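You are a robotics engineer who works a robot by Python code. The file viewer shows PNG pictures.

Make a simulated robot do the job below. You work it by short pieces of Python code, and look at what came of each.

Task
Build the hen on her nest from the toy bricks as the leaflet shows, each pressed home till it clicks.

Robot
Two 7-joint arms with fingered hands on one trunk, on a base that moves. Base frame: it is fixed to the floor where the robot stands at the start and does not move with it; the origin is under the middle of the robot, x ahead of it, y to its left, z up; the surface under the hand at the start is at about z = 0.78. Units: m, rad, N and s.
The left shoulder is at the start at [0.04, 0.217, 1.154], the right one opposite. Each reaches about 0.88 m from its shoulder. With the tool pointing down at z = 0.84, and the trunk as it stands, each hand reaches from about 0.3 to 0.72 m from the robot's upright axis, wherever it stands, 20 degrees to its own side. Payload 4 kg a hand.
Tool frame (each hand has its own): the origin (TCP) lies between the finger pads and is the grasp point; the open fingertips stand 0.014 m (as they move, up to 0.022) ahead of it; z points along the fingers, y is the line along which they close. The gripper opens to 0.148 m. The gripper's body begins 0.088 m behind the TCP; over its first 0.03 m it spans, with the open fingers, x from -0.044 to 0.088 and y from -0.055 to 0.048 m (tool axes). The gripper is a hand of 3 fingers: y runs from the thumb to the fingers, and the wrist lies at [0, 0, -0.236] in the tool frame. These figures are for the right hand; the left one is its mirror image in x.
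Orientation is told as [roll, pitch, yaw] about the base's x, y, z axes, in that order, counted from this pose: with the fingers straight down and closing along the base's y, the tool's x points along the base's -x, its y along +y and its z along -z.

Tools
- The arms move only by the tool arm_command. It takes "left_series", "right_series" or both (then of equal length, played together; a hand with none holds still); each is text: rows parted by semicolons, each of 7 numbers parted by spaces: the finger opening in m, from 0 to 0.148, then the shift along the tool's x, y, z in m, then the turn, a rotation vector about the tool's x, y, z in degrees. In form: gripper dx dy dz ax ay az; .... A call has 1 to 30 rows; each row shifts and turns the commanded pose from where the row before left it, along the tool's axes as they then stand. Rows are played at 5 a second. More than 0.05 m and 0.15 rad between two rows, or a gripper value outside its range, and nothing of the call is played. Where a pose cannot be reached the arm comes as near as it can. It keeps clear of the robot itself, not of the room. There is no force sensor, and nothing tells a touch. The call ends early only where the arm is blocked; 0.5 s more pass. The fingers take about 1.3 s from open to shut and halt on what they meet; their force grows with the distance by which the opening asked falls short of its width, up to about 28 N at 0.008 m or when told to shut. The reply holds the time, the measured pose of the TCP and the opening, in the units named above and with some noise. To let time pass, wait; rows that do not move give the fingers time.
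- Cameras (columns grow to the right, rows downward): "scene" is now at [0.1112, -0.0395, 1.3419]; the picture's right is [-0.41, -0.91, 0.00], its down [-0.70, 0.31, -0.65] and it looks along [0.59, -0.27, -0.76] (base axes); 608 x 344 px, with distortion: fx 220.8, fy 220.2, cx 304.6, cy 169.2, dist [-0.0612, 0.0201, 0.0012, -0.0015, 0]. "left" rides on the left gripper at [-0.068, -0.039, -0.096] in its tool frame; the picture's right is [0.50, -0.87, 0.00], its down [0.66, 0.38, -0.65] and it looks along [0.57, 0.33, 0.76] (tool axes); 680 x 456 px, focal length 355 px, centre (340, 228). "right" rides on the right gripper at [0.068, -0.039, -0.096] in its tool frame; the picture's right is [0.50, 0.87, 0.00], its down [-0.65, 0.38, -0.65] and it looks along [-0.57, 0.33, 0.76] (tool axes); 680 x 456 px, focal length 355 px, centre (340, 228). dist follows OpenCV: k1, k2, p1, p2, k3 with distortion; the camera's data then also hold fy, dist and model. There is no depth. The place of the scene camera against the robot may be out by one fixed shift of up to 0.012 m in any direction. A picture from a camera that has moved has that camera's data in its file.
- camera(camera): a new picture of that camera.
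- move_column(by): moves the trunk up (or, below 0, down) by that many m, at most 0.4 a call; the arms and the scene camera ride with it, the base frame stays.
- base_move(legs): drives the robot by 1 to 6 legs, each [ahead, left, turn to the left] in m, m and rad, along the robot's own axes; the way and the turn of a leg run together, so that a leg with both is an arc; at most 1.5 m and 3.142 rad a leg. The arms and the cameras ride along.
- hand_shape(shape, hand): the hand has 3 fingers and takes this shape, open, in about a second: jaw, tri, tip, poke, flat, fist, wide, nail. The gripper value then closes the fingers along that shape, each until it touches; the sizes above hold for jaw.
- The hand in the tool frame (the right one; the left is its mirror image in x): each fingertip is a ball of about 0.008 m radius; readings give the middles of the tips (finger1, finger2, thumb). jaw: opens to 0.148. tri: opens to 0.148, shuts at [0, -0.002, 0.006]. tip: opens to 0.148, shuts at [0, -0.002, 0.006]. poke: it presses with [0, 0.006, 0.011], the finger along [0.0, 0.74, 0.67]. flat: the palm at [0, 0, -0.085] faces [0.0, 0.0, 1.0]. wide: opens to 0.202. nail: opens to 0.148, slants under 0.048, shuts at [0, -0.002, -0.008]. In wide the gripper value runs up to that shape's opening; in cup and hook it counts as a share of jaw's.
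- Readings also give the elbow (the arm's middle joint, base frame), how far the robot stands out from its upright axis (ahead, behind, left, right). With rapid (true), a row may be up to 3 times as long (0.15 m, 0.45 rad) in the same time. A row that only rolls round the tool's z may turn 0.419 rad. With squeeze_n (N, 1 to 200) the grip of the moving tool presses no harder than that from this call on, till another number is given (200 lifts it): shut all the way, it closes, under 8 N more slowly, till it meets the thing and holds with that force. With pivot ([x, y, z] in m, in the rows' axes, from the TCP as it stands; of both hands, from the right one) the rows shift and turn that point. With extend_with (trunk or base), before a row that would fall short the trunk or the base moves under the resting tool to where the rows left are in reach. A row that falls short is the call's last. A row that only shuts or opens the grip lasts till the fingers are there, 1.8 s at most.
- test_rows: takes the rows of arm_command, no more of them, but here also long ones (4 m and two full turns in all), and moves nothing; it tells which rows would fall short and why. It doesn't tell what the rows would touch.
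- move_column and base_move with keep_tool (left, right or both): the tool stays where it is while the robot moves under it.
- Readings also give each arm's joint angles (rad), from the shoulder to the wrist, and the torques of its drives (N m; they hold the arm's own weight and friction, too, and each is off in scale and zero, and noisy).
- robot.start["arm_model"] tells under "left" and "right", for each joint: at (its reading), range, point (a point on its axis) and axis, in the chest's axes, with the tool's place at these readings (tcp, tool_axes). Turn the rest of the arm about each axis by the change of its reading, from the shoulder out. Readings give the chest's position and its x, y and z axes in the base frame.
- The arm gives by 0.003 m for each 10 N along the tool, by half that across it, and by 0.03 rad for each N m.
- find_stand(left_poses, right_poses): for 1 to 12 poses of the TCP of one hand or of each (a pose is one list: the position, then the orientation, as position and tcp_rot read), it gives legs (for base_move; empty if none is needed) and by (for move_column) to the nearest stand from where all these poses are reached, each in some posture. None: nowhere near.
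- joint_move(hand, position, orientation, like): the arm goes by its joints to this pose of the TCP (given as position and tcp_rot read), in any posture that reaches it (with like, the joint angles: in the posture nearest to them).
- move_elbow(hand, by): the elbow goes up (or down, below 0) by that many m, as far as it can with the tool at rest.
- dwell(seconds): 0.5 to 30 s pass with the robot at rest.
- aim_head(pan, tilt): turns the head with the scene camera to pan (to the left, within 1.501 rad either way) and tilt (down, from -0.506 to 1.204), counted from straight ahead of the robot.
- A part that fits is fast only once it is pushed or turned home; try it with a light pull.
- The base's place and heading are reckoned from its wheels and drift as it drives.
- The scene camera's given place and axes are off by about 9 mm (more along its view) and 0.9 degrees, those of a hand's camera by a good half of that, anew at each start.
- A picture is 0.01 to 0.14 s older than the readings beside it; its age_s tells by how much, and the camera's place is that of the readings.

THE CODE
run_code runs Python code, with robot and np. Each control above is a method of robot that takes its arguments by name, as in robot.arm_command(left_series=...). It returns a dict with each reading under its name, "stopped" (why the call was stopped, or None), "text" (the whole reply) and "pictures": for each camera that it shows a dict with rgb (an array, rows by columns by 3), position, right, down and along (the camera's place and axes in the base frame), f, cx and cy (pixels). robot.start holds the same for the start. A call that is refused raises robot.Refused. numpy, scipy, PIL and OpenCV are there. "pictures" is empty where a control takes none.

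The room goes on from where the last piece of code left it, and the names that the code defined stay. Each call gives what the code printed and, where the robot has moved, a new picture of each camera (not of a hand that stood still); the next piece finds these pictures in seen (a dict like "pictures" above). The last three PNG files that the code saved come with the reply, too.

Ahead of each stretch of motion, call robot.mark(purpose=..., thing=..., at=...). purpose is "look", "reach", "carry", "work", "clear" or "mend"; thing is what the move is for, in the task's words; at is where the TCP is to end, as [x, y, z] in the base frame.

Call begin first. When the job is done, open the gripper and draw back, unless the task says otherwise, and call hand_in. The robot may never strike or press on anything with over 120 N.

Request:
begin()

```text
The code runs in /workdir/runs/start0.
time: 0.0
left_position: [0.4451, 0.0851, 1.0939]
left_tcp_rot: [0.001, 0.002, 0.0]
left_gripper_width: 0.1477
left_shape: jaw
left_fingertips: [[-0.0712, 0.0407, 0.0055], [0.071, 0.0411, 0.0063], [0.0009, -0.082, 0.0057]]
left_joint angles: [1.969, 0.45, -1.541, 1.782, -1.887, 2.084, -0.916]
left_joint torques: [15.19, -1.15, 6.14, -1.92, -0.26, -0.17, -0.12]
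left_elbow: [0.3536, 0.3474, 1.2877]
right_position: [0.3945, -0.2224, 1.0072]
right_tcp_rot: [0.002, 0.002, 0.0]
right_gripper_width: 0.1477
right_shape: jaw
right_fingertips: [[0.0715, 0.0417, 0.0068], [-0.0705, 0.0405, 0.0059], [-0.0003, -0.0819, 0.0063]]
right_joint angles: [1.592, 0.862, -1.265, 2.175, -2.218, 2.304, 2.066]
right_joint torques: [13.23, 0.11, 6.44, -1.23, -0.02, -0.06, -0.01]
right_elbow: [0.3006, -0.4747, 1.1693]
trunk travel left (down, up): [-0.325, 0.181]
robot x, y, heading: [-0.0015, 0.0009, 0.0]
stands out: [0.539, 0.276, 0.407, 0.547]
chest position: [0.0042, 0.0, 1.1534]
chest axes: [[1.0, 0.0, -0.0044], [0.0, 1.0, 0.0007], [0.0044, -0.0007, 1.0]]
head pan, tilt: [-0.424, 0.864]
at 0 s; pictures: scene, right, left
```

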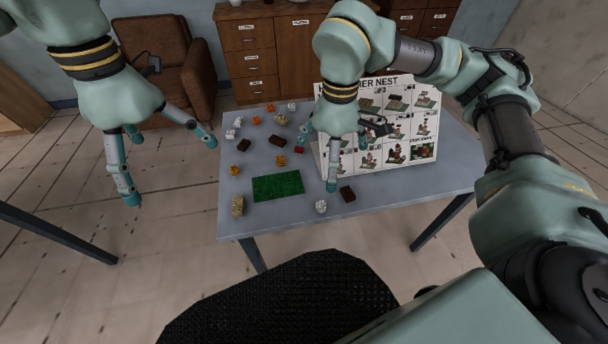

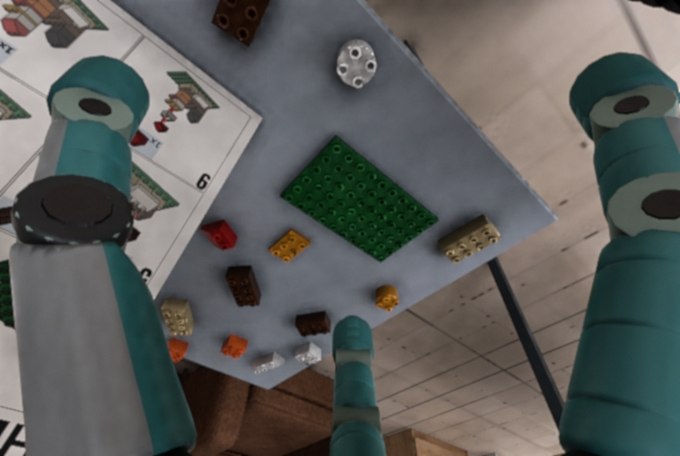

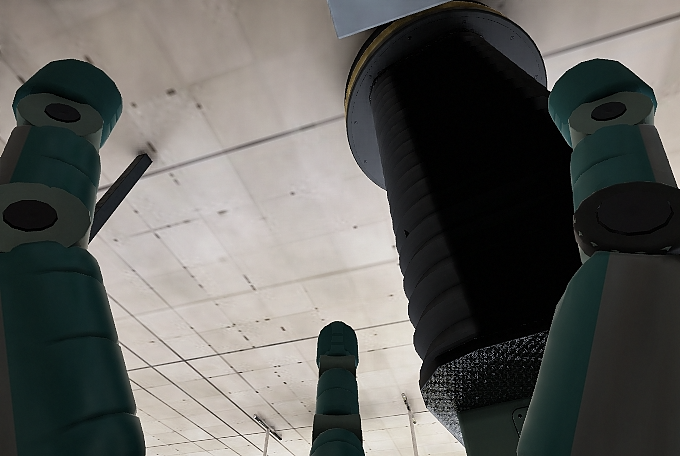

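```python
from PIL import Image
import cv2, json
print(robot.start.keys())
for k,v in robot.start['pictures'].items():
    print(k,{a:(b if a!='rgb' else b.shape) for a,b in v.items()})
print(robot.start['arm_model'])
def save(img,name,scale=1,box=None):
    im=Image.fromarray(img)
    if box: im=im.crop(box)
    im=im.resize((int(im.width*scale),int(im.height*scale)),Image.LANCZOS)
    im.save(name)
P0=robot.start['pictures']
save(P0['scene']['rgb'],'a.png',5,(200,60,480,250))
save(P0['right']['rgb'],'b.png',2)
print([m for m in dir(robot) if not m.startswith('_')])
```

```text
dict_keys(['stopped', 'text', 'time', 'left_position', 'left_tcp_rot', 'left_gripper_width', 'left_shape', 'left_fingertips', 'left_joint angles', 'left_joint torques', 'left_elbow', 'right_position', 'right_tcp_rot', 'right_gripper_width', 'right_shape', 'right_fingertips', 'right_joint angles', 'right_joint torques', 'right_elbow', 'trunk travel left (down, up)', 'robot x, y, heading', 'stands out', 'chest position', 'chest axes', 'head pan, tilt', 'pictures', 'arm_model'])
scene {'position': array([ 0.1112, -0.0395,  1.3419]), 'right': array([-0.4118, -0.9113,  0.0012]), 'down': array([-0.6957,  0.3135, -0.6463]), 'along': array([ 0.5886, -0.2669, -0.7631]), 'f': 220.8, 'cx': 304.6, 'cy': 169.2, 'fy': 220.2, 'dist': array([-0.0612,  0.0201,  0.0012, -0.0015,  0.    ]), 'model': 'radial', 'age_s': 0.028, 'rgb': (344, 608, 3)}
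right {'position': array([ 0.3262, -0.2615,  1.103 ]), 'right': array([-5.010e-01,  8.655e-01,  4.000e-04]), 'down': array([0.6561, 0.3795, 0.6523]), 'along': array([ 0.5643,  0.3271, -0.7579]), 'f': 354.9, 'cx': 340.0, 'cy': 228.0, 'age_s': 0.03, 'rgb': (456, 680, 3)}
left {'position': array([0.5126, 0.0461, 1.1894]), 'right': array([-4.988e-01, -8.667e-01,  1.000e-04]), 'down': array([-0.6553,  0.3773,  0.6544]), 'along': array([-0.5671,  0.3262, -0.7562]), 'f': 354.9, 'cx': 340.0, 'cy': 228.0, 'age_s': 0.037, 'rgb': (456, 680, 3)}
{'left': {'at': [1.96943, 0.45029, -1.54078, 1.7825, -1.886, 2.08375, -0.91665], 'range': [[-1.15192, 2.96706], [-0.40143, 2.56563], [-2.56563, 2.56563], [0.03491, 2.51327], [-2.86234, 2.86234], [-2.86234, 2.86234], [-3.00197, 3.00197]], 'point': [[0.0349, 0.1472, 0.0009], [0.0349, 0.2174, 0.0008], [0.1257, 0.2651, 0.0395], [0.3491, 0.3494, 0.1356], [0.3942, 0.2702, 0.1579], [0.433, 0.0868, 0.1807], [0.4334, 0.0867, 0.1257]], 'axis': [[0.0, -1.0, 0.0007], [-0.3921, 0.0007, 0.9199], [-0.8282, -0.4355, -0.3527], [0.404, -0.0277, -0.9143], [-0.2057, 0.9712, -0.1203], [0.5225, 0.688, 0.5036], [-0.0078, 0.0009, 1.0]], 'slides': [False, False, False, False, False, False, False], 'tcp': [0.4348, 0.0865, -0.055], 'tool_axes': [[-1.0, -0.0008, -0.0078], [-0.0008, 1.0, -0.0009], [0.0078, -0.0009, -1.0]]}, 'right': {'at': [1.59191, 0.86237, -1.26449, 2.17538, -2.21866, 2.30436, 2.06664], 'range': [[-1.15192, 2.96706], [-0.40143, 2.56563], [-2.56563, 2.56563], [0.03491, 2.51327], [-2.86234, 2.86234], [-2.86234, 2.86234], [-3.00197, 3.00197]], 'point': [[0.0349, -0.1456, 0.0011], [0.0349, -0.2157, 0.0011], [0.1062, -0.2989, 0.003], [0.294, -0.4744, 0.017], [0.3418, -0.3988, 0.0454], [0.3833, -0.2208, 0.0932], [0.3837, -0.2209, 0.0382]], 'axis': [[0.0, -1.0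, 0.0007], [0.0255, -0.0007, -0.9997], [0.6505, -0.7593, 0.0172], [-0.2532, -0.1955, 0.9474], [0.2194, 0.9422, 0.2531], [-0.4085, 0.7612, -0.5036], [0.0075, -0.0005, -1.0]], 'slides': [False, False, False, False, False, False, False], 'tcp': [0.3851, -0.2209, -0.1425], 'tool_axes': [[-1.0, -0.0004, -0.0075], [-0.0004, 1.0, -0.0005], [0.0075, -0.0005, -1.0]]}}
['Refused', 'start']
at 0 s; pictures: a.png, b.png
```

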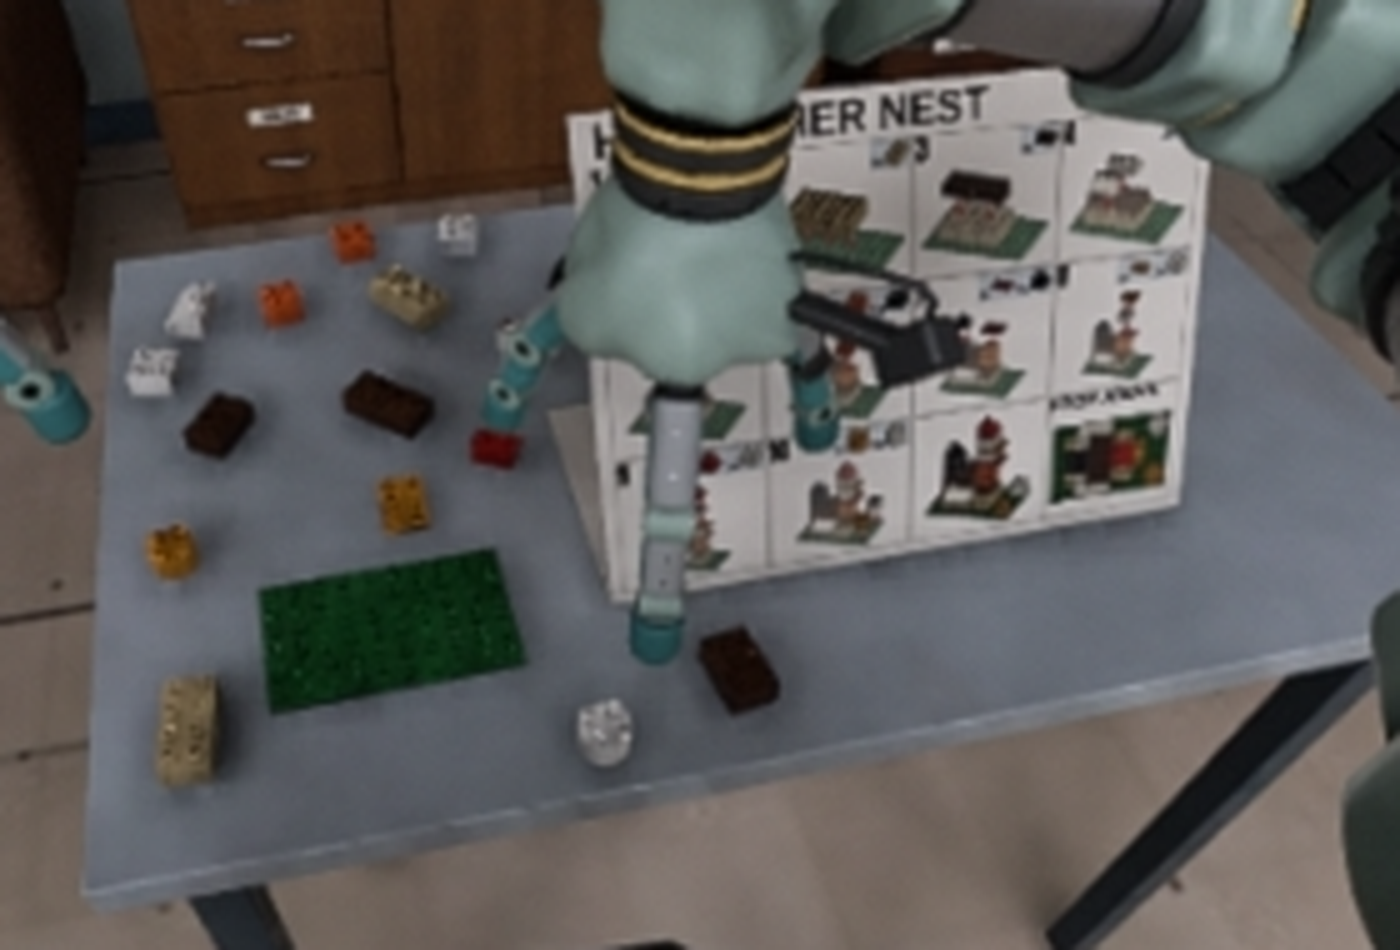

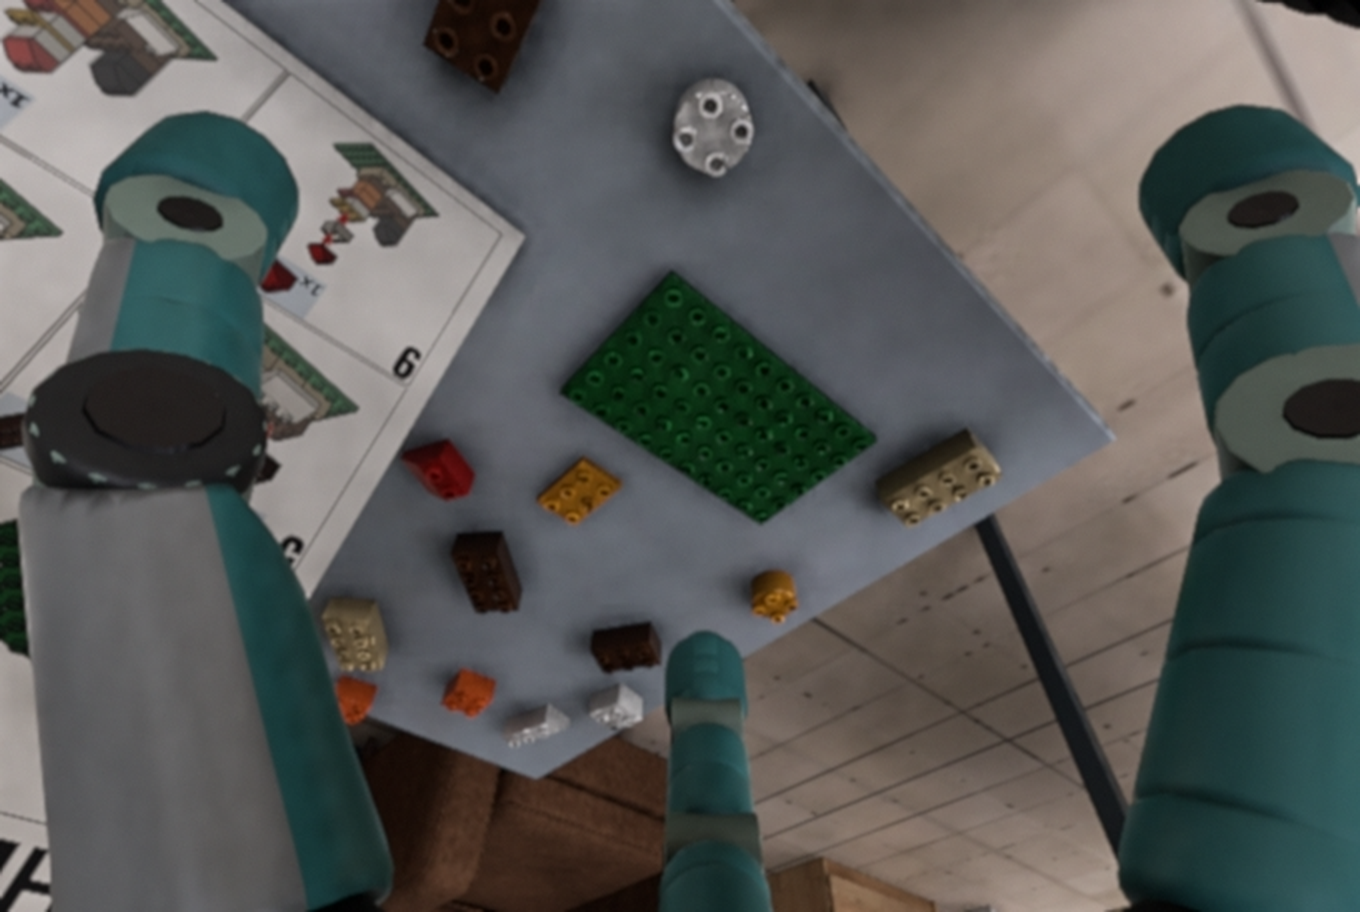

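```python
from scipy.spatial.transform import Rotation as Rot
np.set_printoptions(precision=4,suppress=True,linewidth=160)
def Kof(p):
    return np.array([[p['f'],0,p['cx']],[0,p.get('fy',p['f']),p['cy']],[0,0,1.]])
def Rof(p):
    return np.stack([p['right'],p['down'],p['along']],1)
def ray(p,uv):
    uv=np.array(uv,float).reshape(-1,1,2)
    d=p.get('dist',None)
    n=cv2.undistortPoints(uv,Kof(p),None if d is None else np.array(d)).reshape(-1,2)
    v=np.c_[n,np.ones(len(n))]@Rof(p).T
    return v/np.linalg.norm(v,axis=1,keepdims=True)
def hit(p,uv,z=0.78):
    r=ray(p,uv); t=(z-p['position'][2])/r[:,2]
    return p['position']+r*t[:,None]
def proj(p,X):
    X=np.array(X,float).reshape(-1,3)
    c=(X-p['position'])@Rof(p)
    d=p.get('dist',None)
    uv,_=cv2.projectPoints(c,np.zeros(3),np.zeros(3),Kof(p),None if d is None else np.array(d))
    return uv.reshape(-1,2)
def tri(obs):
    A=np.zeros((3,3));b=np.zeros(3)
    for p,uv in obs:
        r=ray(p,uv)[0];M=np.eye(3)-np.outer(r,r);A+=M;b+=M@p['position']
    X=np.linalg.solve(A,b)
    return X,[proj(p,X)[0]-np.array(uv) for p,uv in obs]
S=P0['scene'];Rr=P0['right']
def s5(u,v): return (200+u/5-0.4,60+v/5-0.4)
def r2(u,v): return (u/2-.25,v/2-.25)
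pairs={'plate near right':(s5(526,662),r2(673,270)),'plate far right':(s5(495,547),r2(561,392)),'plate far left':(s5(259,590),r2(762,523)),'plate near left':(s5(272,713),r2(877,438)),
'leaf corner':(s5(612,600),r2(524,237)),'table nl':(s5(84,893),r2(1115,437)),'table fl':(s5(117,262),r2(538,778))}
for k,(a,b) in pairs.items():
    print(k,tri([(S,a),(Rr,b)]),hit(S,a),hit(Rr,b))
for k,uv in {'leaf br':(1180,505),'leaf back':(550,410),'table nr':(1400,632)}.items(): print(k,hit(S,s5(*uv)))
```

```text
plate near right (array([ 0.4515, -0.1921,  0.8011]), [array([-0.7895, -0.9368]), array([ 0.6087, -4.0786])]) [[ 0.4606 -0.1988  0.78  ]] [[ 0.4643 -0.1856  0.78  ]]
plate far right (array([ 0.5347, -0.2092,  0.8088]), [array([-0.4083, -0.8246]), array([ 0.888 , -2.7763])]) [[ 0.5536 -0.2181  0.78  ]] [[ 0.559  -0.2034  0.78  ]]
plate far left (array([ 0.5678, -0.0634,  0.8023]), [array([-0.3313, -0.8396]), array([ 0.8705, -2.1765])]) [[ 0.5829 -0.0643  0.78  ]] [[ 0.5896 -0.0473  0.78  ]]
plate near left (array([ 0.4817, -0.0453,  0.7988]), [array([-0.7539, -1.3363]), array([ 1.2494, -3.8714])]) [[ 0.4891 -0.0462  0.78  ]] [[ 0.4965 -0.0294  0.78  ]]
leaf corner (array([ 0.4674, -0.2569,  0.8079]), [array([-0.8006, -0.9025]), array([ 0.3422, -4.4495])]) [[ 0.4817 -0.2689  0.78  ]] [[ 0.485  -0.2551  0.78  ]]
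table nl (array([0.419 , 0.0759, 0.7913]), [array([-0.7411, -1.1459]), array([ 1.0754, -3.0582])]) [[0.4213 0.077  0.78  ]] [[0.426 0.091 0.78 ]]
table fl (array([ 0.958 , -0.0478,  0.799 ]), [array([-0.0159, -0.0495]), array([ 0.0964, -0.0912])]) [[ 0.9872 -0.048   0.78  ]] [[ 0.998  -0.0344  0.78  ]]
leaf br [[ 0.391  -0.6751  0.78  ]]
leaf back [[ 0.6604 -0.3089  0.78  ]]
table nr [[ 0.2465 -0.7251  0.78  ]]
at 0 s; pictures: none, as the robot has not moved
```

```python
BL=np.array([0.483,-0.262,0.78]);BR=np.array([0.393,-0.668,0.78])
d=(BR-BL)/np.linalg.norm(BR-BL);nb=np.array([-d[1],d[0],0])
print(d,nb,np.linalg.norm(BR-BL))
r=ray(S,s5(567,115))[0]; o=S['position']+np.array([0.002,0.007,0])
t=((BL-o)@d)/(r@d);TL=o+t*r;print(TL,TL-BL,np.linalg.norm(TL-BL),np.degrees(np.arctan2(TL[2]-BL[2],(TL-BL)@nb)))
br={'tanA':(187,730),'yel round':(172,552),'brown1':(218,425),'white1':(152,372),'white2':(192,308),'orange1':(281,303),'orange2':(353,243),'white3':(457,236),'tanB':(408,296),'brown2':(388,403),'red':(497,448),'yel':(404,504),'egg':(605,733),'brown3':(739,670),'hid':(510,330)}
for k,v in br.items(): print(k,hit(S,s5(*v),0.79))
for k in ['scene','right']:
    r=robot.camera(camera=k); print(r.keys()); print(r['text'])
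```

```text
[-0.2164 -0.9763  0.    ] [ 0.9763 -0.2164  0.    ] 0.4158557442190741
[ 0.6384 -0.2965  1.0289] [ 0.1554 -0.0345  0.2489] 0.2954612253153701 57.3921130513827
tanA [[0.4913 0.0021 0.79  ]]
yel round [[ 0.629  -0.0201  0.79  ]]
brown1 [[ 0.7358 -0.0775  0.79  ]]
white1 [[ 0.8151 -0.0457  0.79  ]]
white2 [[ 0.881  -0.0919  0.79  ]]
orange1 [[ 0.8569 -0.1596  0.79  ]]
orange2 [[ 0.9131 -0.2398  0.79  ]]
white3 [[ 0.8856 -0.3254  0.79  ]]
tanB [[ 0.8226 -0.2569  0.79  ]]
brown2 [[ 0.7068 -0.1983  0.79  ]]
red [[ 0.6301 -0.2528  0.79  ]]
yel [[ 0.6064 -0.1739  0.79  ]]
egg [[ 0.3908 -0.217   0.79  ]]
brown3 [[ 0.3963 -0.3102  0.79  ]]
hid [[ 0.748 -0.315  0.79 ]]
dict_keys(['stopped', 'text', 'taken', 'pictures'])
taken
dict_keys(['stopped', 'text', 'taken', 'pictures'])
taken
at 0 s; pictures: none, as the robot has not moved
```

```python
R0=np.diag([-1.,1,-1])
def rpy2R(r): return Rot.from_euler('xyz',r).as_matrix()@R0
def R2rpy(R): return Rot.from_matrix(R@R0.T).as_euler('xyz')
def Ryaw(deg): return rpy2R([0,0,np.radians(deg)])
st=robot.start
CAM={}
for h in ['left','right']:
    Rt=rpy2R(st[h+'_tcp_rot']);p=P0[h]
    CAM[h]=(Rt.T@(p['position']-np.array(st[h+'_position'])),Rt.T@Rof(p))
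    print(h,CAM[h])
CMD={h:[np.array(st[h+'_position']),rpy2R([0,0,0]),0.148] for h in ['left','right']}
LAST=st
def rows_to(h,wps,vmax=0.04,wmax=0.12,start=None,ease=True):
    """wps: list of (pos,R,grip[,n]); returns rows and the end state"""
    p,R,g=[np.copy(x) for x in (start or CMD[h])];rows=[]
    for w in wps:
        p1=np.array(w[0],float) if w[0] is not None else p;R1=w[1] if w[1] is not None else R;g1=w[2] if w[2] is not None else g
        rv=Rot.from_matrix(R.T@R1).as_rotvec()
        n=w[3] if len(w)>3 else max(1,int(np.ceil(max(np.linalg.norm(p1-p)/vmax,np.linalg.norm(rv)/wmax))))
        pa,Ra,ga=p.copy(),R.copy(),g
        for i in range(1,n+1):
            s=i/n;pn=pa+(p1-pa)*s;Rn=Ra@Rot.from_rotvec(rv*s).as_matrix()
            rows.append([ga+(g1-ga)*s,*(R.T@(pn-p)),*np.degrees(Rot.from_matrix(R.T@Rn).as_rotvec())])
            p,R=pn,Rn
        g=g1
    return rows,[p,R,float(g)]
def fmt(rows): return '; '.join(' '.join('%.6f'%x for x in r) for r in rows)
def pose(h,r=None):
    r=r or LAST
    return np.array(r[h+'_position']),rpy2R(r[h+'_tcp_rot'])
def report(h,r):
    p,R=pose(h,r)
    print('t',r['time'],'stop',r['stopped'],'pos',p,'err mm',((p-CMD[h][0])*1000).round(1),'rot err deg',np.degrees(Rot.from_matrix(R@CMD[h][1].T).as_rotvec()).round(2),'w',r[h+'_gripper_width'])
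def go(h,wps,vmax=0.04,wmax=0.12,quiet=False,**kw):
    global LAST
    rows,end=rows_to(h,wps,vmax,wmax)
    assert len(rows)<=30,len(rows)
    r=robot.arm_command(**{h+'_series':fmt(rows)},**kw)
    CMD[h]=end;LAST=r
    if not quiet: report(h,r)
    if r['stopped']: print(r['text'])
    return r
def test(h,wps,**kw):
    rows,end=rows_to(h,wps,**kw)
    r=robot.test_rows(**{h+'_series':fmt(rows)});print(len(rows),r['text']);return r
up=(TL-BL)/np.linalg.norm(TL-BL);nrm=np.cross(d,up);print(up,nrm)
def leafpose(a,b,D,el=32,py=150,px=360,h='right'):
    T=BL+d*a+up*b
    v=nb*np.cos(np.radians(el))-np.array([0,0,1.])*np.sin(np.radians(el))
    c=T-v*D
    # camera: picture right = -d (upside down)
    x=-d;y=np.cross(v,x);Rv=np.stack([x,y,v],1)
    rc=np.array([(px-340)/355,(py-228)/355,1]);rc/=np.linalg.norm(rc)
    q=Rot.align_vectors([[0,0,1]],[rc])[0].as_matrix()
    Rc=Rv@q
    Rt=Rc@CAM[h][1].T;u,s,vt=np.linalg.svd(Rt);Rt=u@vt
    pt=c-Rt@CAM[h][0]
    tips=np.array([[0.071,0.041,0.006],[-0.071,0.041,0.006],[0,-0.082,0.006]])@Rt.T+pt
    return pt,Rt,((tips-BL)@nrm-0.008).round(3),tips[:,2].round(3)
for a,b,D in [(0.11,0.16,0.24),(0.31,0.16,0.24),(0.11,0.19,0.21),(0.31,0.08,0.21)]:
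    pt,Rt,cl,tz=leafpose(a,b,D,el=36);print(pt,np.degrees(R2rpy(Rt)),cl,tz);test('right',[(pt,Rt,0.148)])
```

```text
left (array([-0.0673, -0.0389, -0.0957]), array([[ 0.4988,  0.6566,  0.5656],
       [-0.8667,  0.378 ,  0.3254],
       [ 0.    , -0.6527,  0.7577]]))
right (array([ 0.0685, -0.0389, -0.0957]), array([[ 0.501 , -0.6548, -0.5658],
       [ 0.8655,  0.3808,  0.3256],
       [ 0.0023, -0.6529,  0.7574]]))
[ 0.5261 -0.1166  0.8424] [-0.8224  0.1823  0.5389]
[ 0.4618 -0.3774  1.0037] [ 12.2058 -22.7921 -47.3957] [0.122 0.061 0.129] [0.979 1.034 0.982]
8 every row is in reach
right fingertips at the last pose, as now bent (base frame): [[0.446, -0.3, 0.979], [0.534, -0.396, 1.035], [0.408, -0.437, 0.983]]
[ 0.4185 -0.5727  1.0037] [ 12.2058 -22.7921 -47.3957] [0.122 0.061 0.129] [0.979 1.034 0.982]
9 every row is in reach
right fingertips at the last pose, as now bent (base frame): [[0.402, -0.495, 0.979], [0.491, -0.591, 1.034], [0.365, -0.632, 0.983]]
[ 0.5013 -0.3862  1.0113] [ 12.2058 -22.7921 -47.3957] [0.092 0.031 0.099] [0.986 1.041 0.99 ]
8 every row is in reach
right fingertips at the last pose, as now bent (base frame): [[0.485, -0.308, 0.987], [0.574, -0.405, 1.042], [0.448, -0.445, 0.991]]
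[ 0.4001 -0.5686  0.9187] [ 12.2058 -22.7921 -47.3957] [0.092 0.031 0.099] [0.894 0.949 0.897]
9 every row is in reach
right fingertips at the last pose, as now bent (base frame): [[0.384, -0.491, 0.894], [0.472, -0.587, 0.949], [0.346, -0.628, 0.898]]
at 0 s; pictures: scene
```

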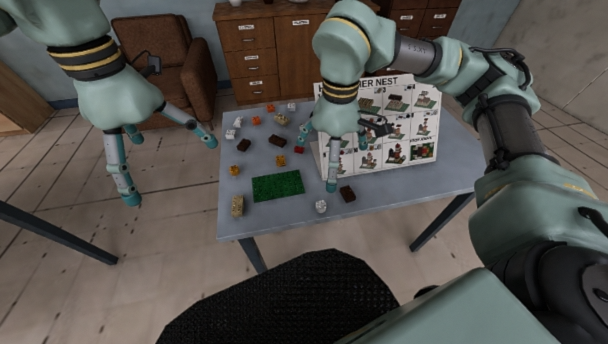

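```python
pt,Rt,cl,tz=leafpose(0.11,0.165,0.23,el=36)
robot.mark(purpose='look',thing='leaflet',at=pt.tolist())
r=go('right',[(pt,Rt,0.148)])
def avg(cam,n=4):
    ps=[robot.camera(camera=cam)['pictures'][cam] for i in range(n)]
    p=dict(ps[-1]);p['rgb']=np.mean([q['rgb'].astype(float) for q in ps],0).round().astype(np.uint8)
    for k in ['position','right','down','along']: p[k]=np.mean([q[k] for q in ps],0)
    return p
def rect(p,a0,a1,b0,b1,res=0.0002):
    A,B=np.meshgrid(np.arange(a0,a1,res),np.arange(b1,b0,-res))
    X=BL+A[...,None]*d+B[...,None]*up
    c=(X-p['position'])@Rof(p)
    u=(c[...,0]/c[...,2]*p['f']+p['cx']).astype(np.float32);v=(c[...,1]/c[...,2]*p['f']+p['cy']).astype(np.float32)
    return cv2.remap(p['rgb'],u,v,cv2.INTER_CUBIC)
def sharp(im,s=3,k=1.0):
    f=im.astype(np.float32);return np.clip(f+k*(f-cv2.GaussianBlur(f,(0,0),s)),0,255).astype(np.uint8)
L1=avg('right');S1=avg('scene')
save(sharp(rect(L1,-0.02,0.27,0.03,0.30),4),'a.png')
save(S1['rgb'],'b.png',5,(200,60,480,250))
```

```text
t 3.0 stop None pos [ 0.4712 -0.3791  1.0032] err mm [-1.2  0.6  1.2] rot err deg [0.01 0.23 0.  ] w 0.1477
at 3 s; pictures: scene, right, a.png, b.png
```

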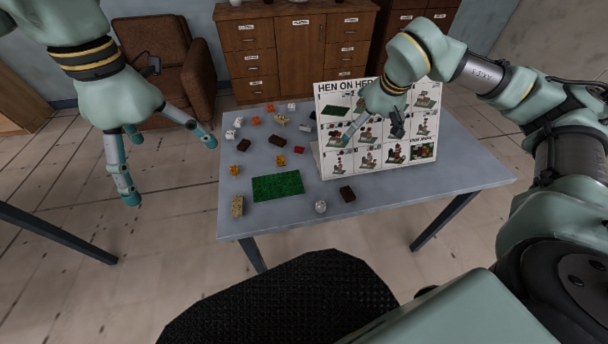

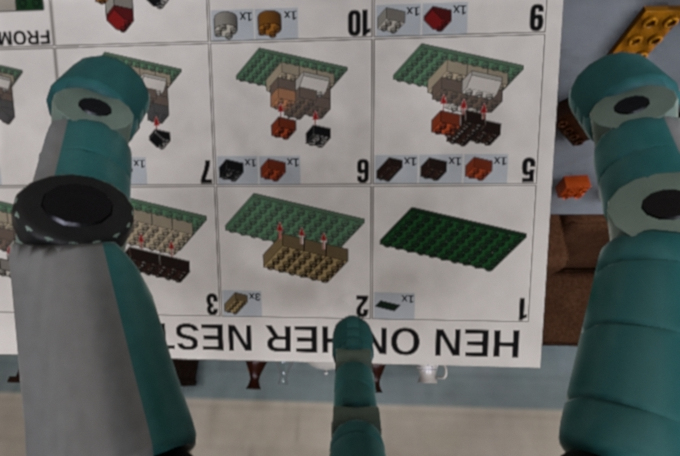

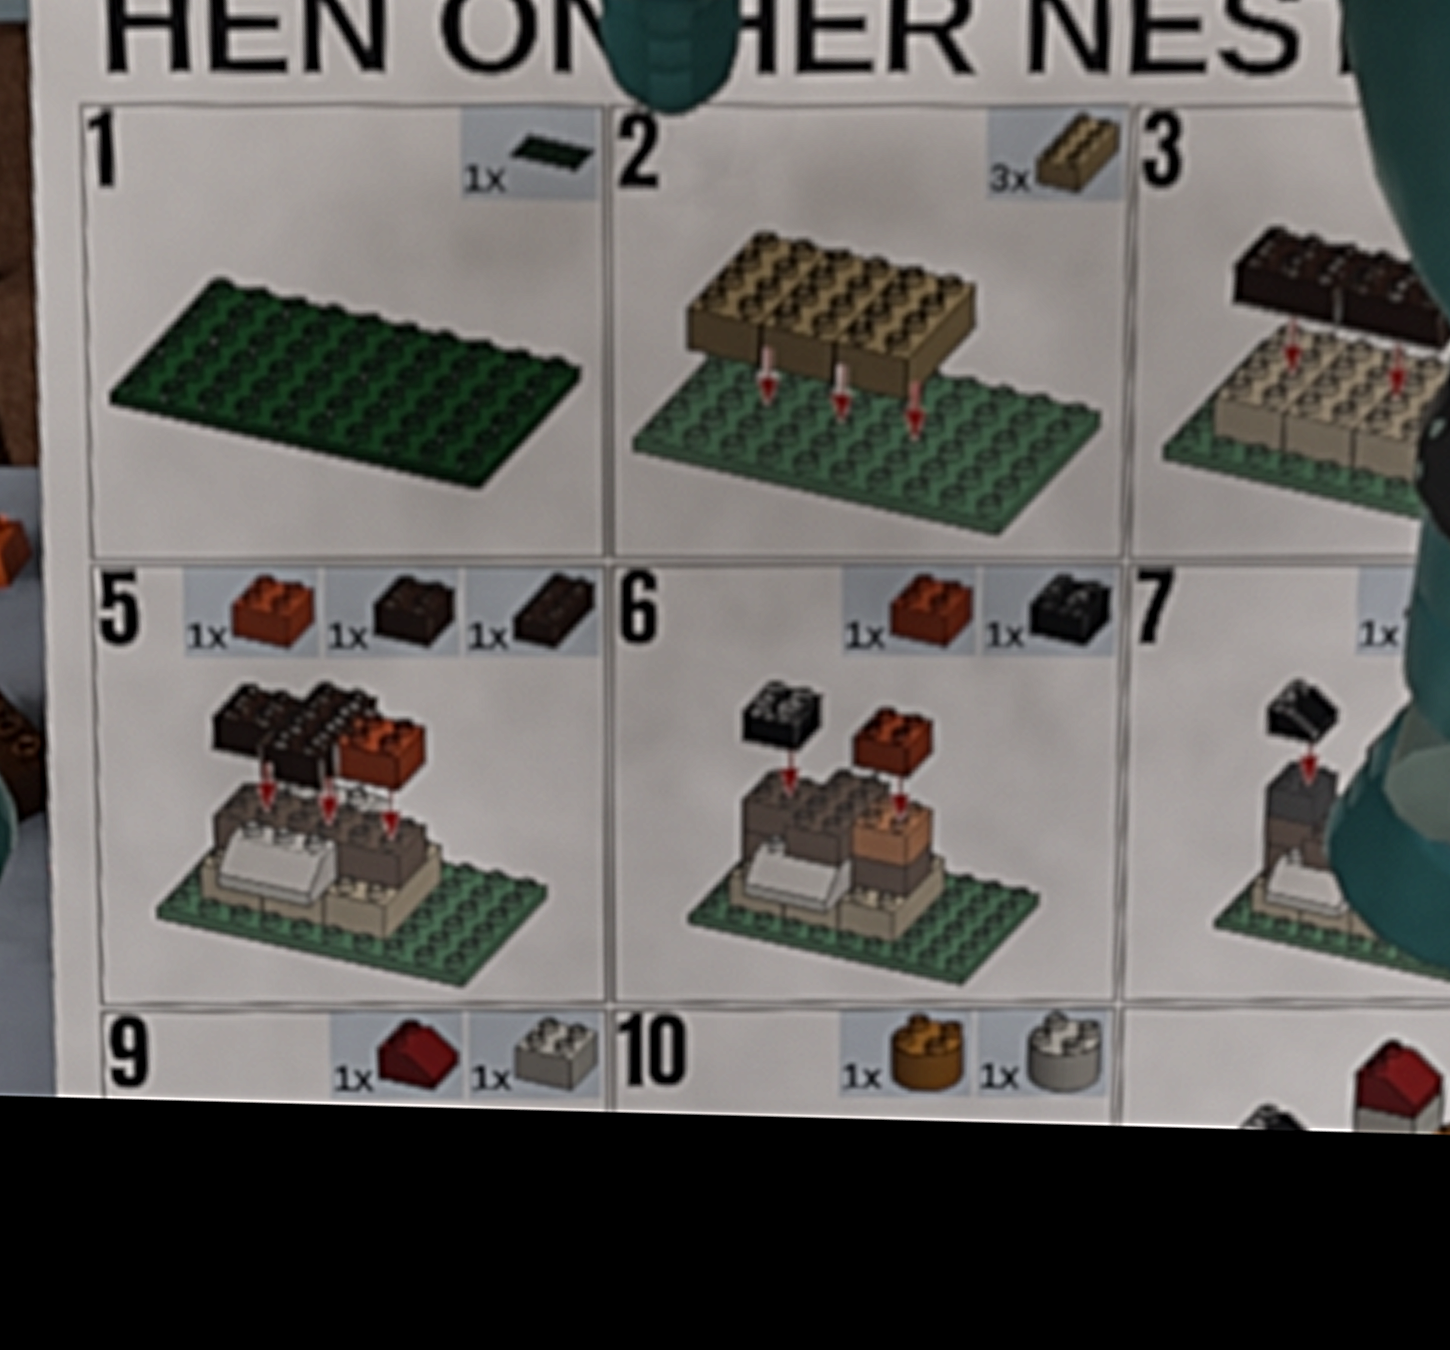

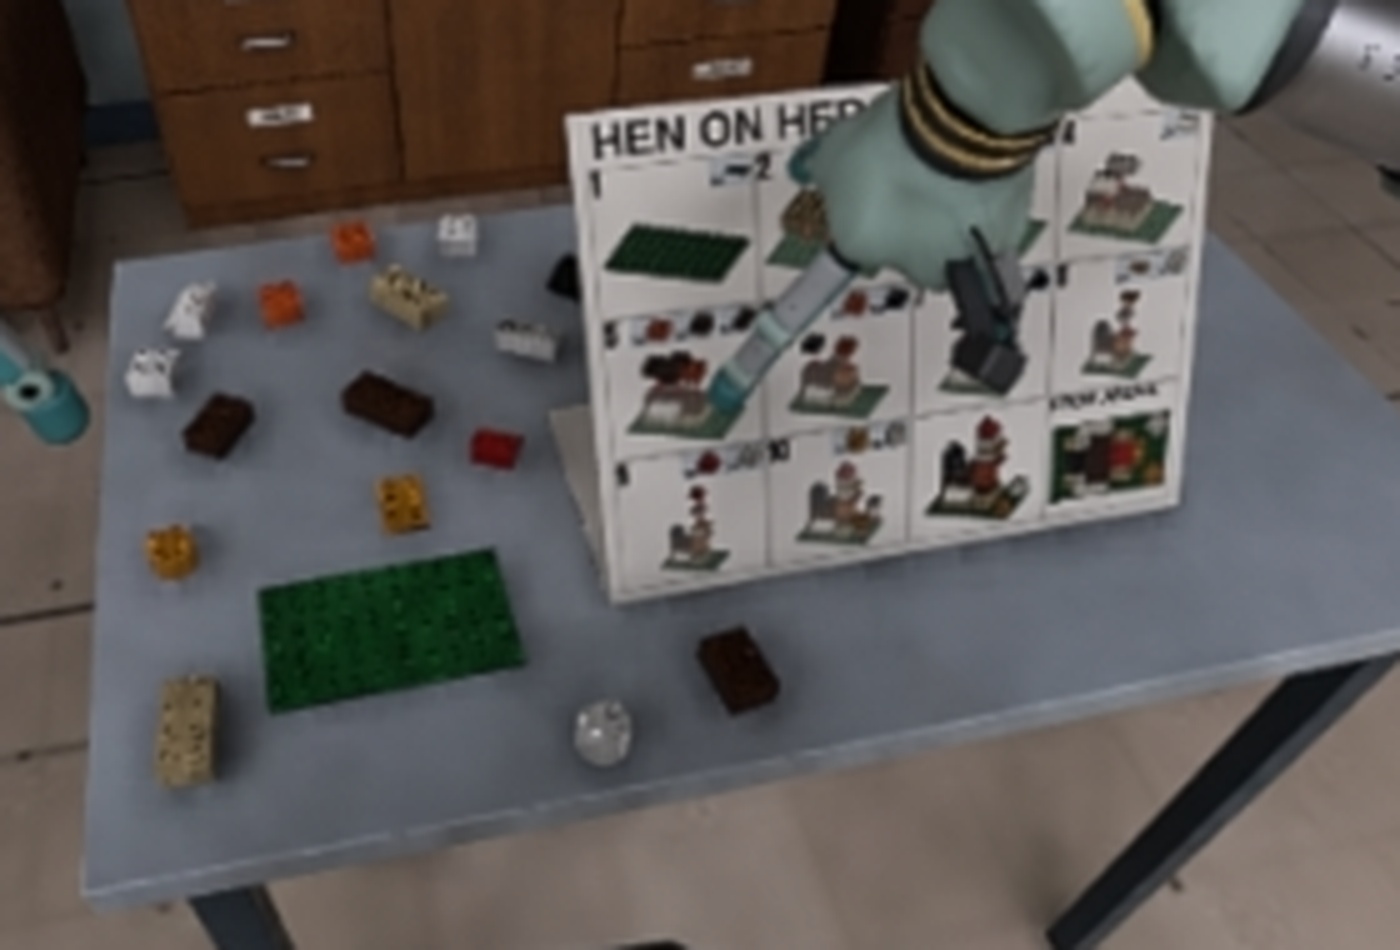

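```python
pt,Rt,cl,tz=leafpose(0.305,0.175,0.205,el=36);print(cl)
robot.mark(purpose='look',thing='leaflet',at=pt.tolist())
r=go('right',[(pt,Rt,0.148)])
L2=avg('right');S2=avg('scene')
save(sharp(rect(L2,0.19,0.42,0.07,0.28,0.00015),5),'a.png')
```

```text
[0.087 0.026 0.094]
t 4.7 stop None pos [ 0.4516 -0.5745  1.0001] err mm [-3.6  1.2  4.3] rot err deg [0.12 0.19 0.16] w 0.1477
at 5 s; pictures: scene, right, a.png
```

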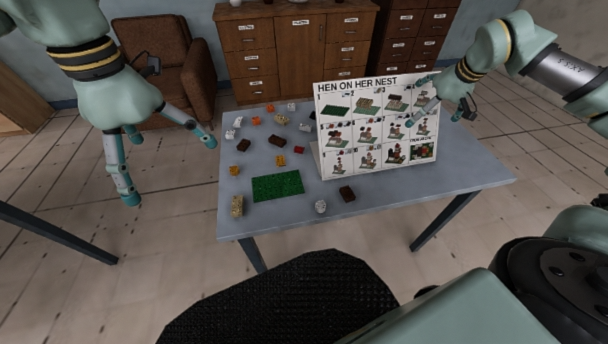

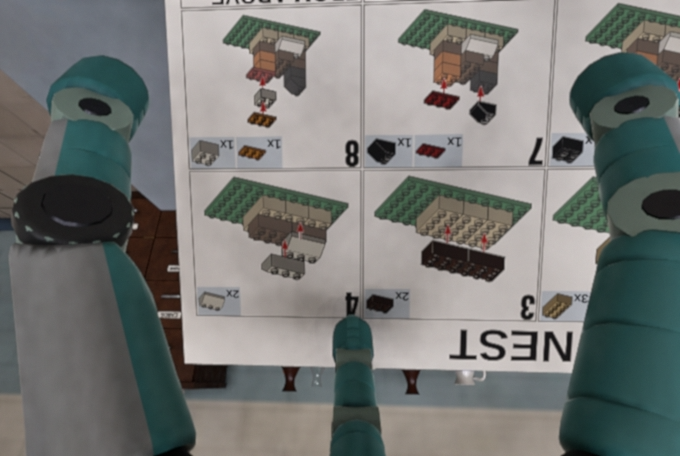

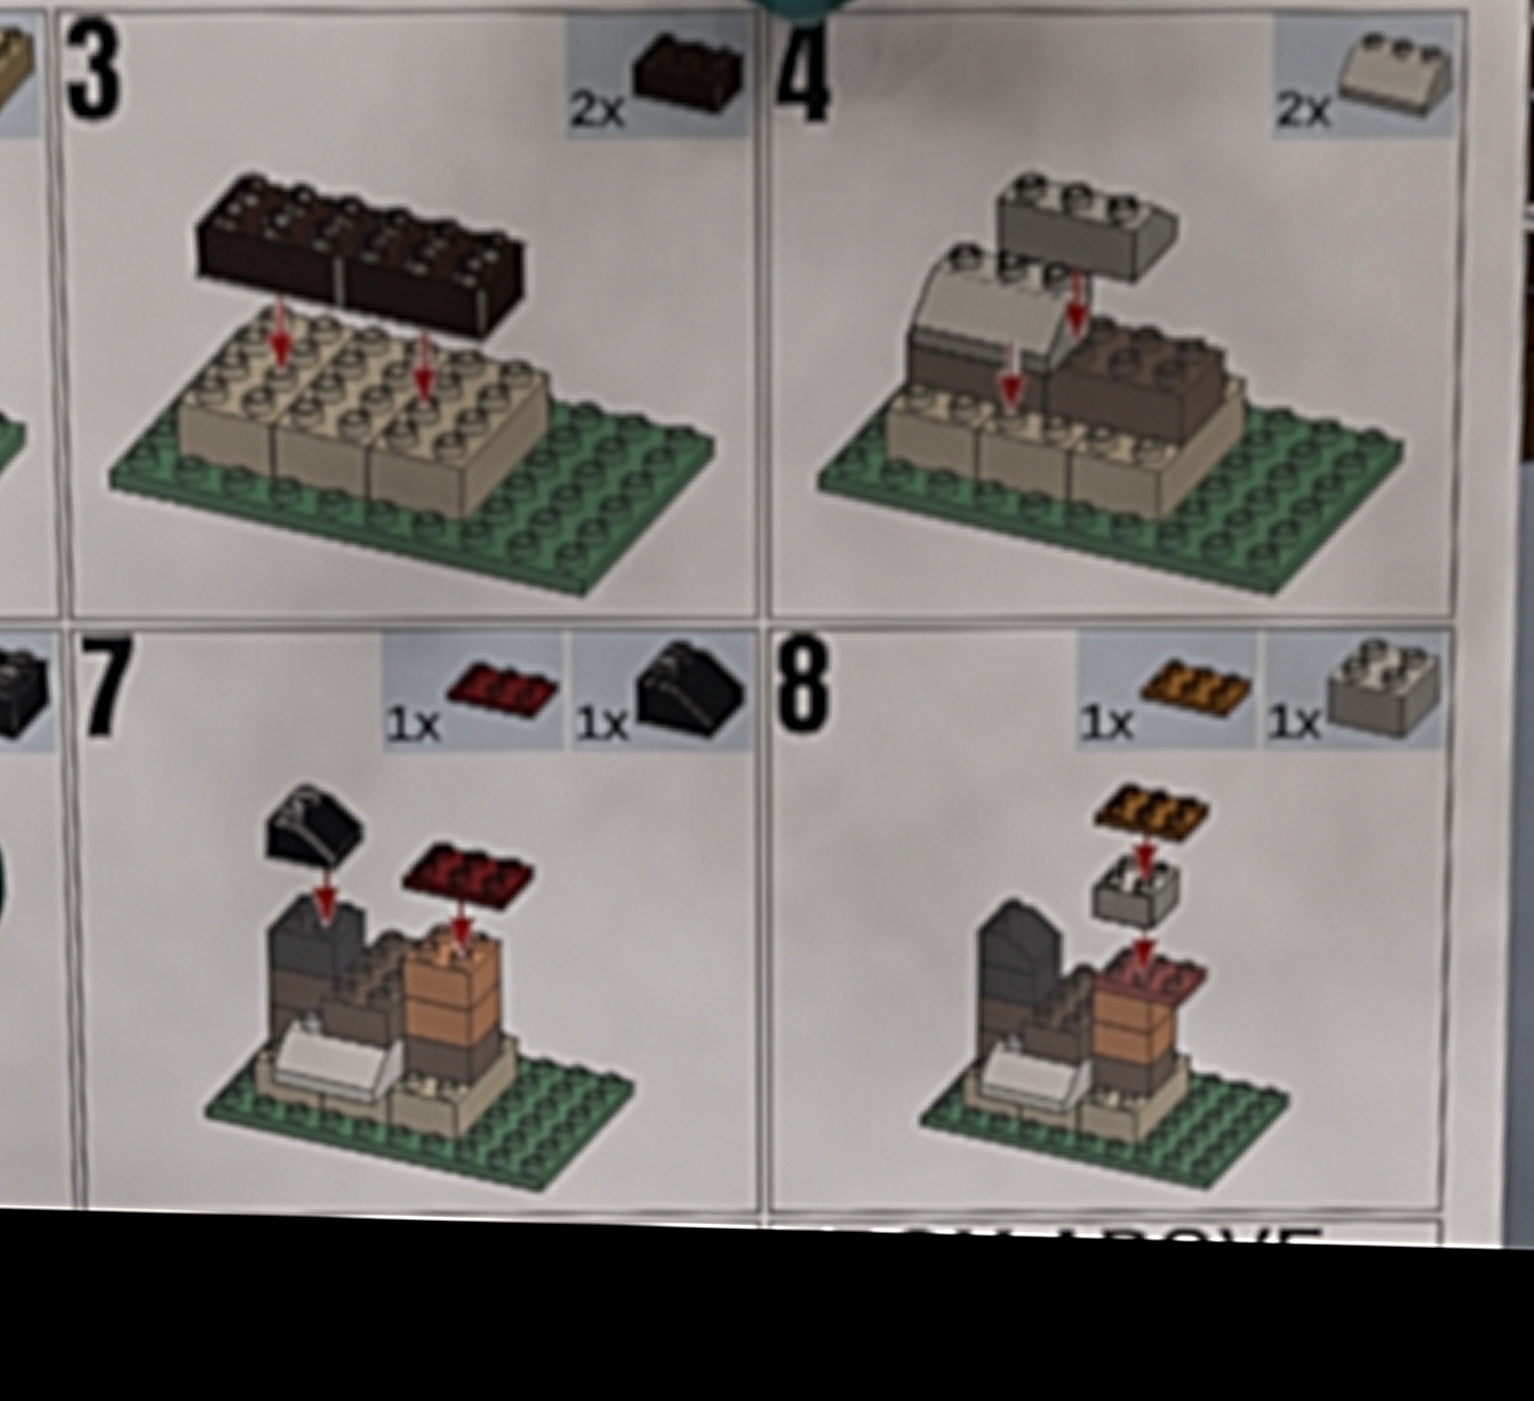

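```python
pt,Rt,cl,tz=leafpose(0.305,0.075,0.205,el=36);print(pt,cl,tz)
robot.mark(purpose='look',thing='leaflet',at=pt.tolist())
r=go('right',[(pt,Rt,0.148)])
L3=avg('right');S3=avg('scene')
save(sharp(rect(L3,0.2,0.41,-0.005,0.10,0.00012),6),'a.png')
```

```text
[ 0.4025 -0.564   0.9115] [0.087 0.026 0.094] [0.887 0.942 0.89 ]
t 5.8 stop None pos [ 0.3997 -0.5626  0.9126] err mm [-2.8  1.4  1.1] rot err deg [0.08 0.15 0.05] w 0.1477
at 6 s; pictures: scene, right, a.png
```

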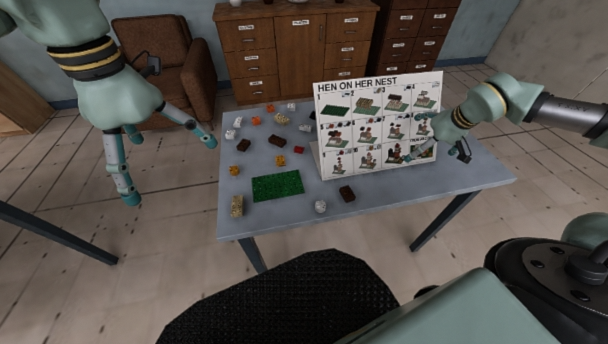

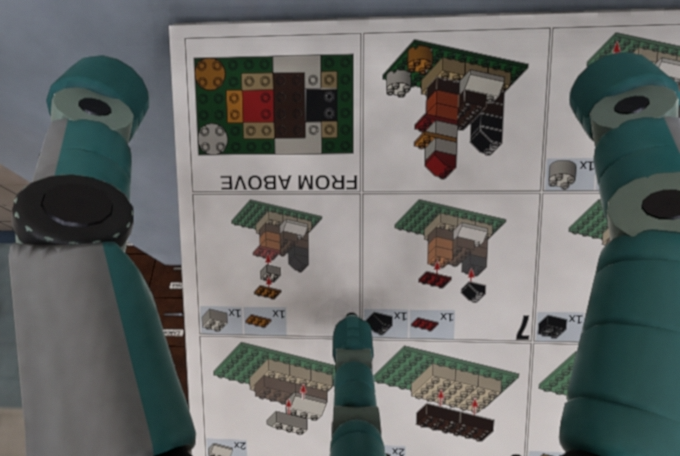

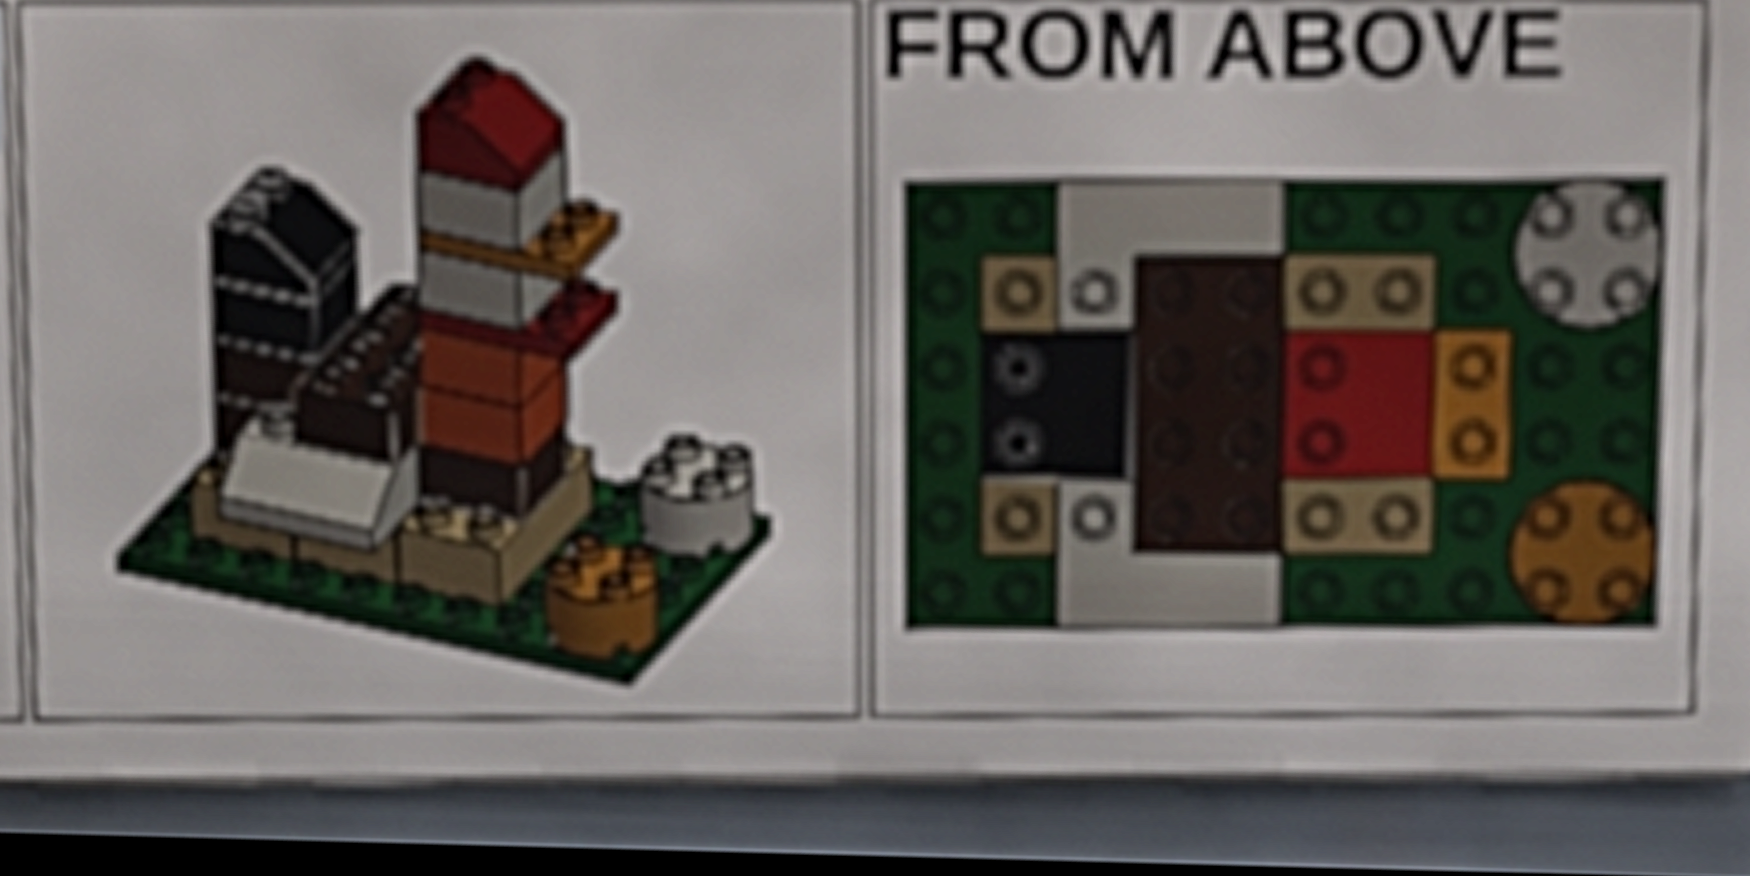

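```python
robot.mark(purpose='look',thing='floor beside the table',at=CMD['right'][0].tolist())
r=robot.aim_head(pan=0.6,tilt=0.75);LAST=r
S4=avg('scene');save(S4['rgb'],'a.png',2.5)
print(r['text'])
print(hit(S3,[(115,262),(140,130),(215,122),(235,105),(75,110),(262,275),(415,250)],0))
```

```text
time: 7.5
left_position: [0.445, 0.0849, 1.0938]
left_tcp_rot: [0.002, 0.002, 0.0]
left_gripper_width: 0.1477
left_shape: jaw
left_fingertips: [[-0.0712, 0.0407, 0.0055], [0.071, 0.0411, 0.0063], [0.0009, -0.082, 0.0057]]
left_joint angles: [1.969, 0.452, -1.543, 1.778, -1.887, 2.084, -0.922]
left_joint torques: [14.98, -1.47, 6.29, -2.05, -0.29, -0.17, -0.12]
left_elbow: [0.3576, 0.3506, 1.2859]
right_position: [0.3996, -0.5627, 0.9126]
right_tcp_rot: [0.212, -0.395, -0.826]
right_gripper_width: 0.1477
right_shape: jaw
right_fingertips: [[0.0715, 0.0417, 0.0068], [-0.0705, 0.0405, 0.0059], [-0.0003, -0.0819, 0.0063]]
right_joint angles: [1.086, 1.7, -1.234, 1.991, -2.213, 1.244, 2.41]
right_joint torques: [5.18, 6.69, 7.34, -0.53, -0.33, -0.39, 0.02]
right_elbow: [0.0304, -0.5818, 1.1735]
trunk travel left (down, up): [-0.325, 0.181]
robot x, y, heading: [-0.0015, 0.0009, 0.0]
stands out: [0.539, 0.276, 0.406, 0.646]
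chest position: [0.0044, -0.002, 1.1535]
chest axes: [[1.0, 0.0, -0.0034], [0.0, 1.0, 0.0017], [0.0034, -0.0017, 1.0]]
head pan, tilt: [0.602, 0.752]
[[ 0.948   0.8354  0.    ]
 [ 2.2632  0.7398  0.    ]
 [ 2.0706  0.0443  0.    ]
 [ 2.281  -0.2021  0.    ]
 [ 2.9608  1.4243  0.    ]
 [ 0.5226  0.0397  0.    ]
 [ 0.2677 -0.8617  0.    ]]
at 7 s; pictures: scene, a.png
```

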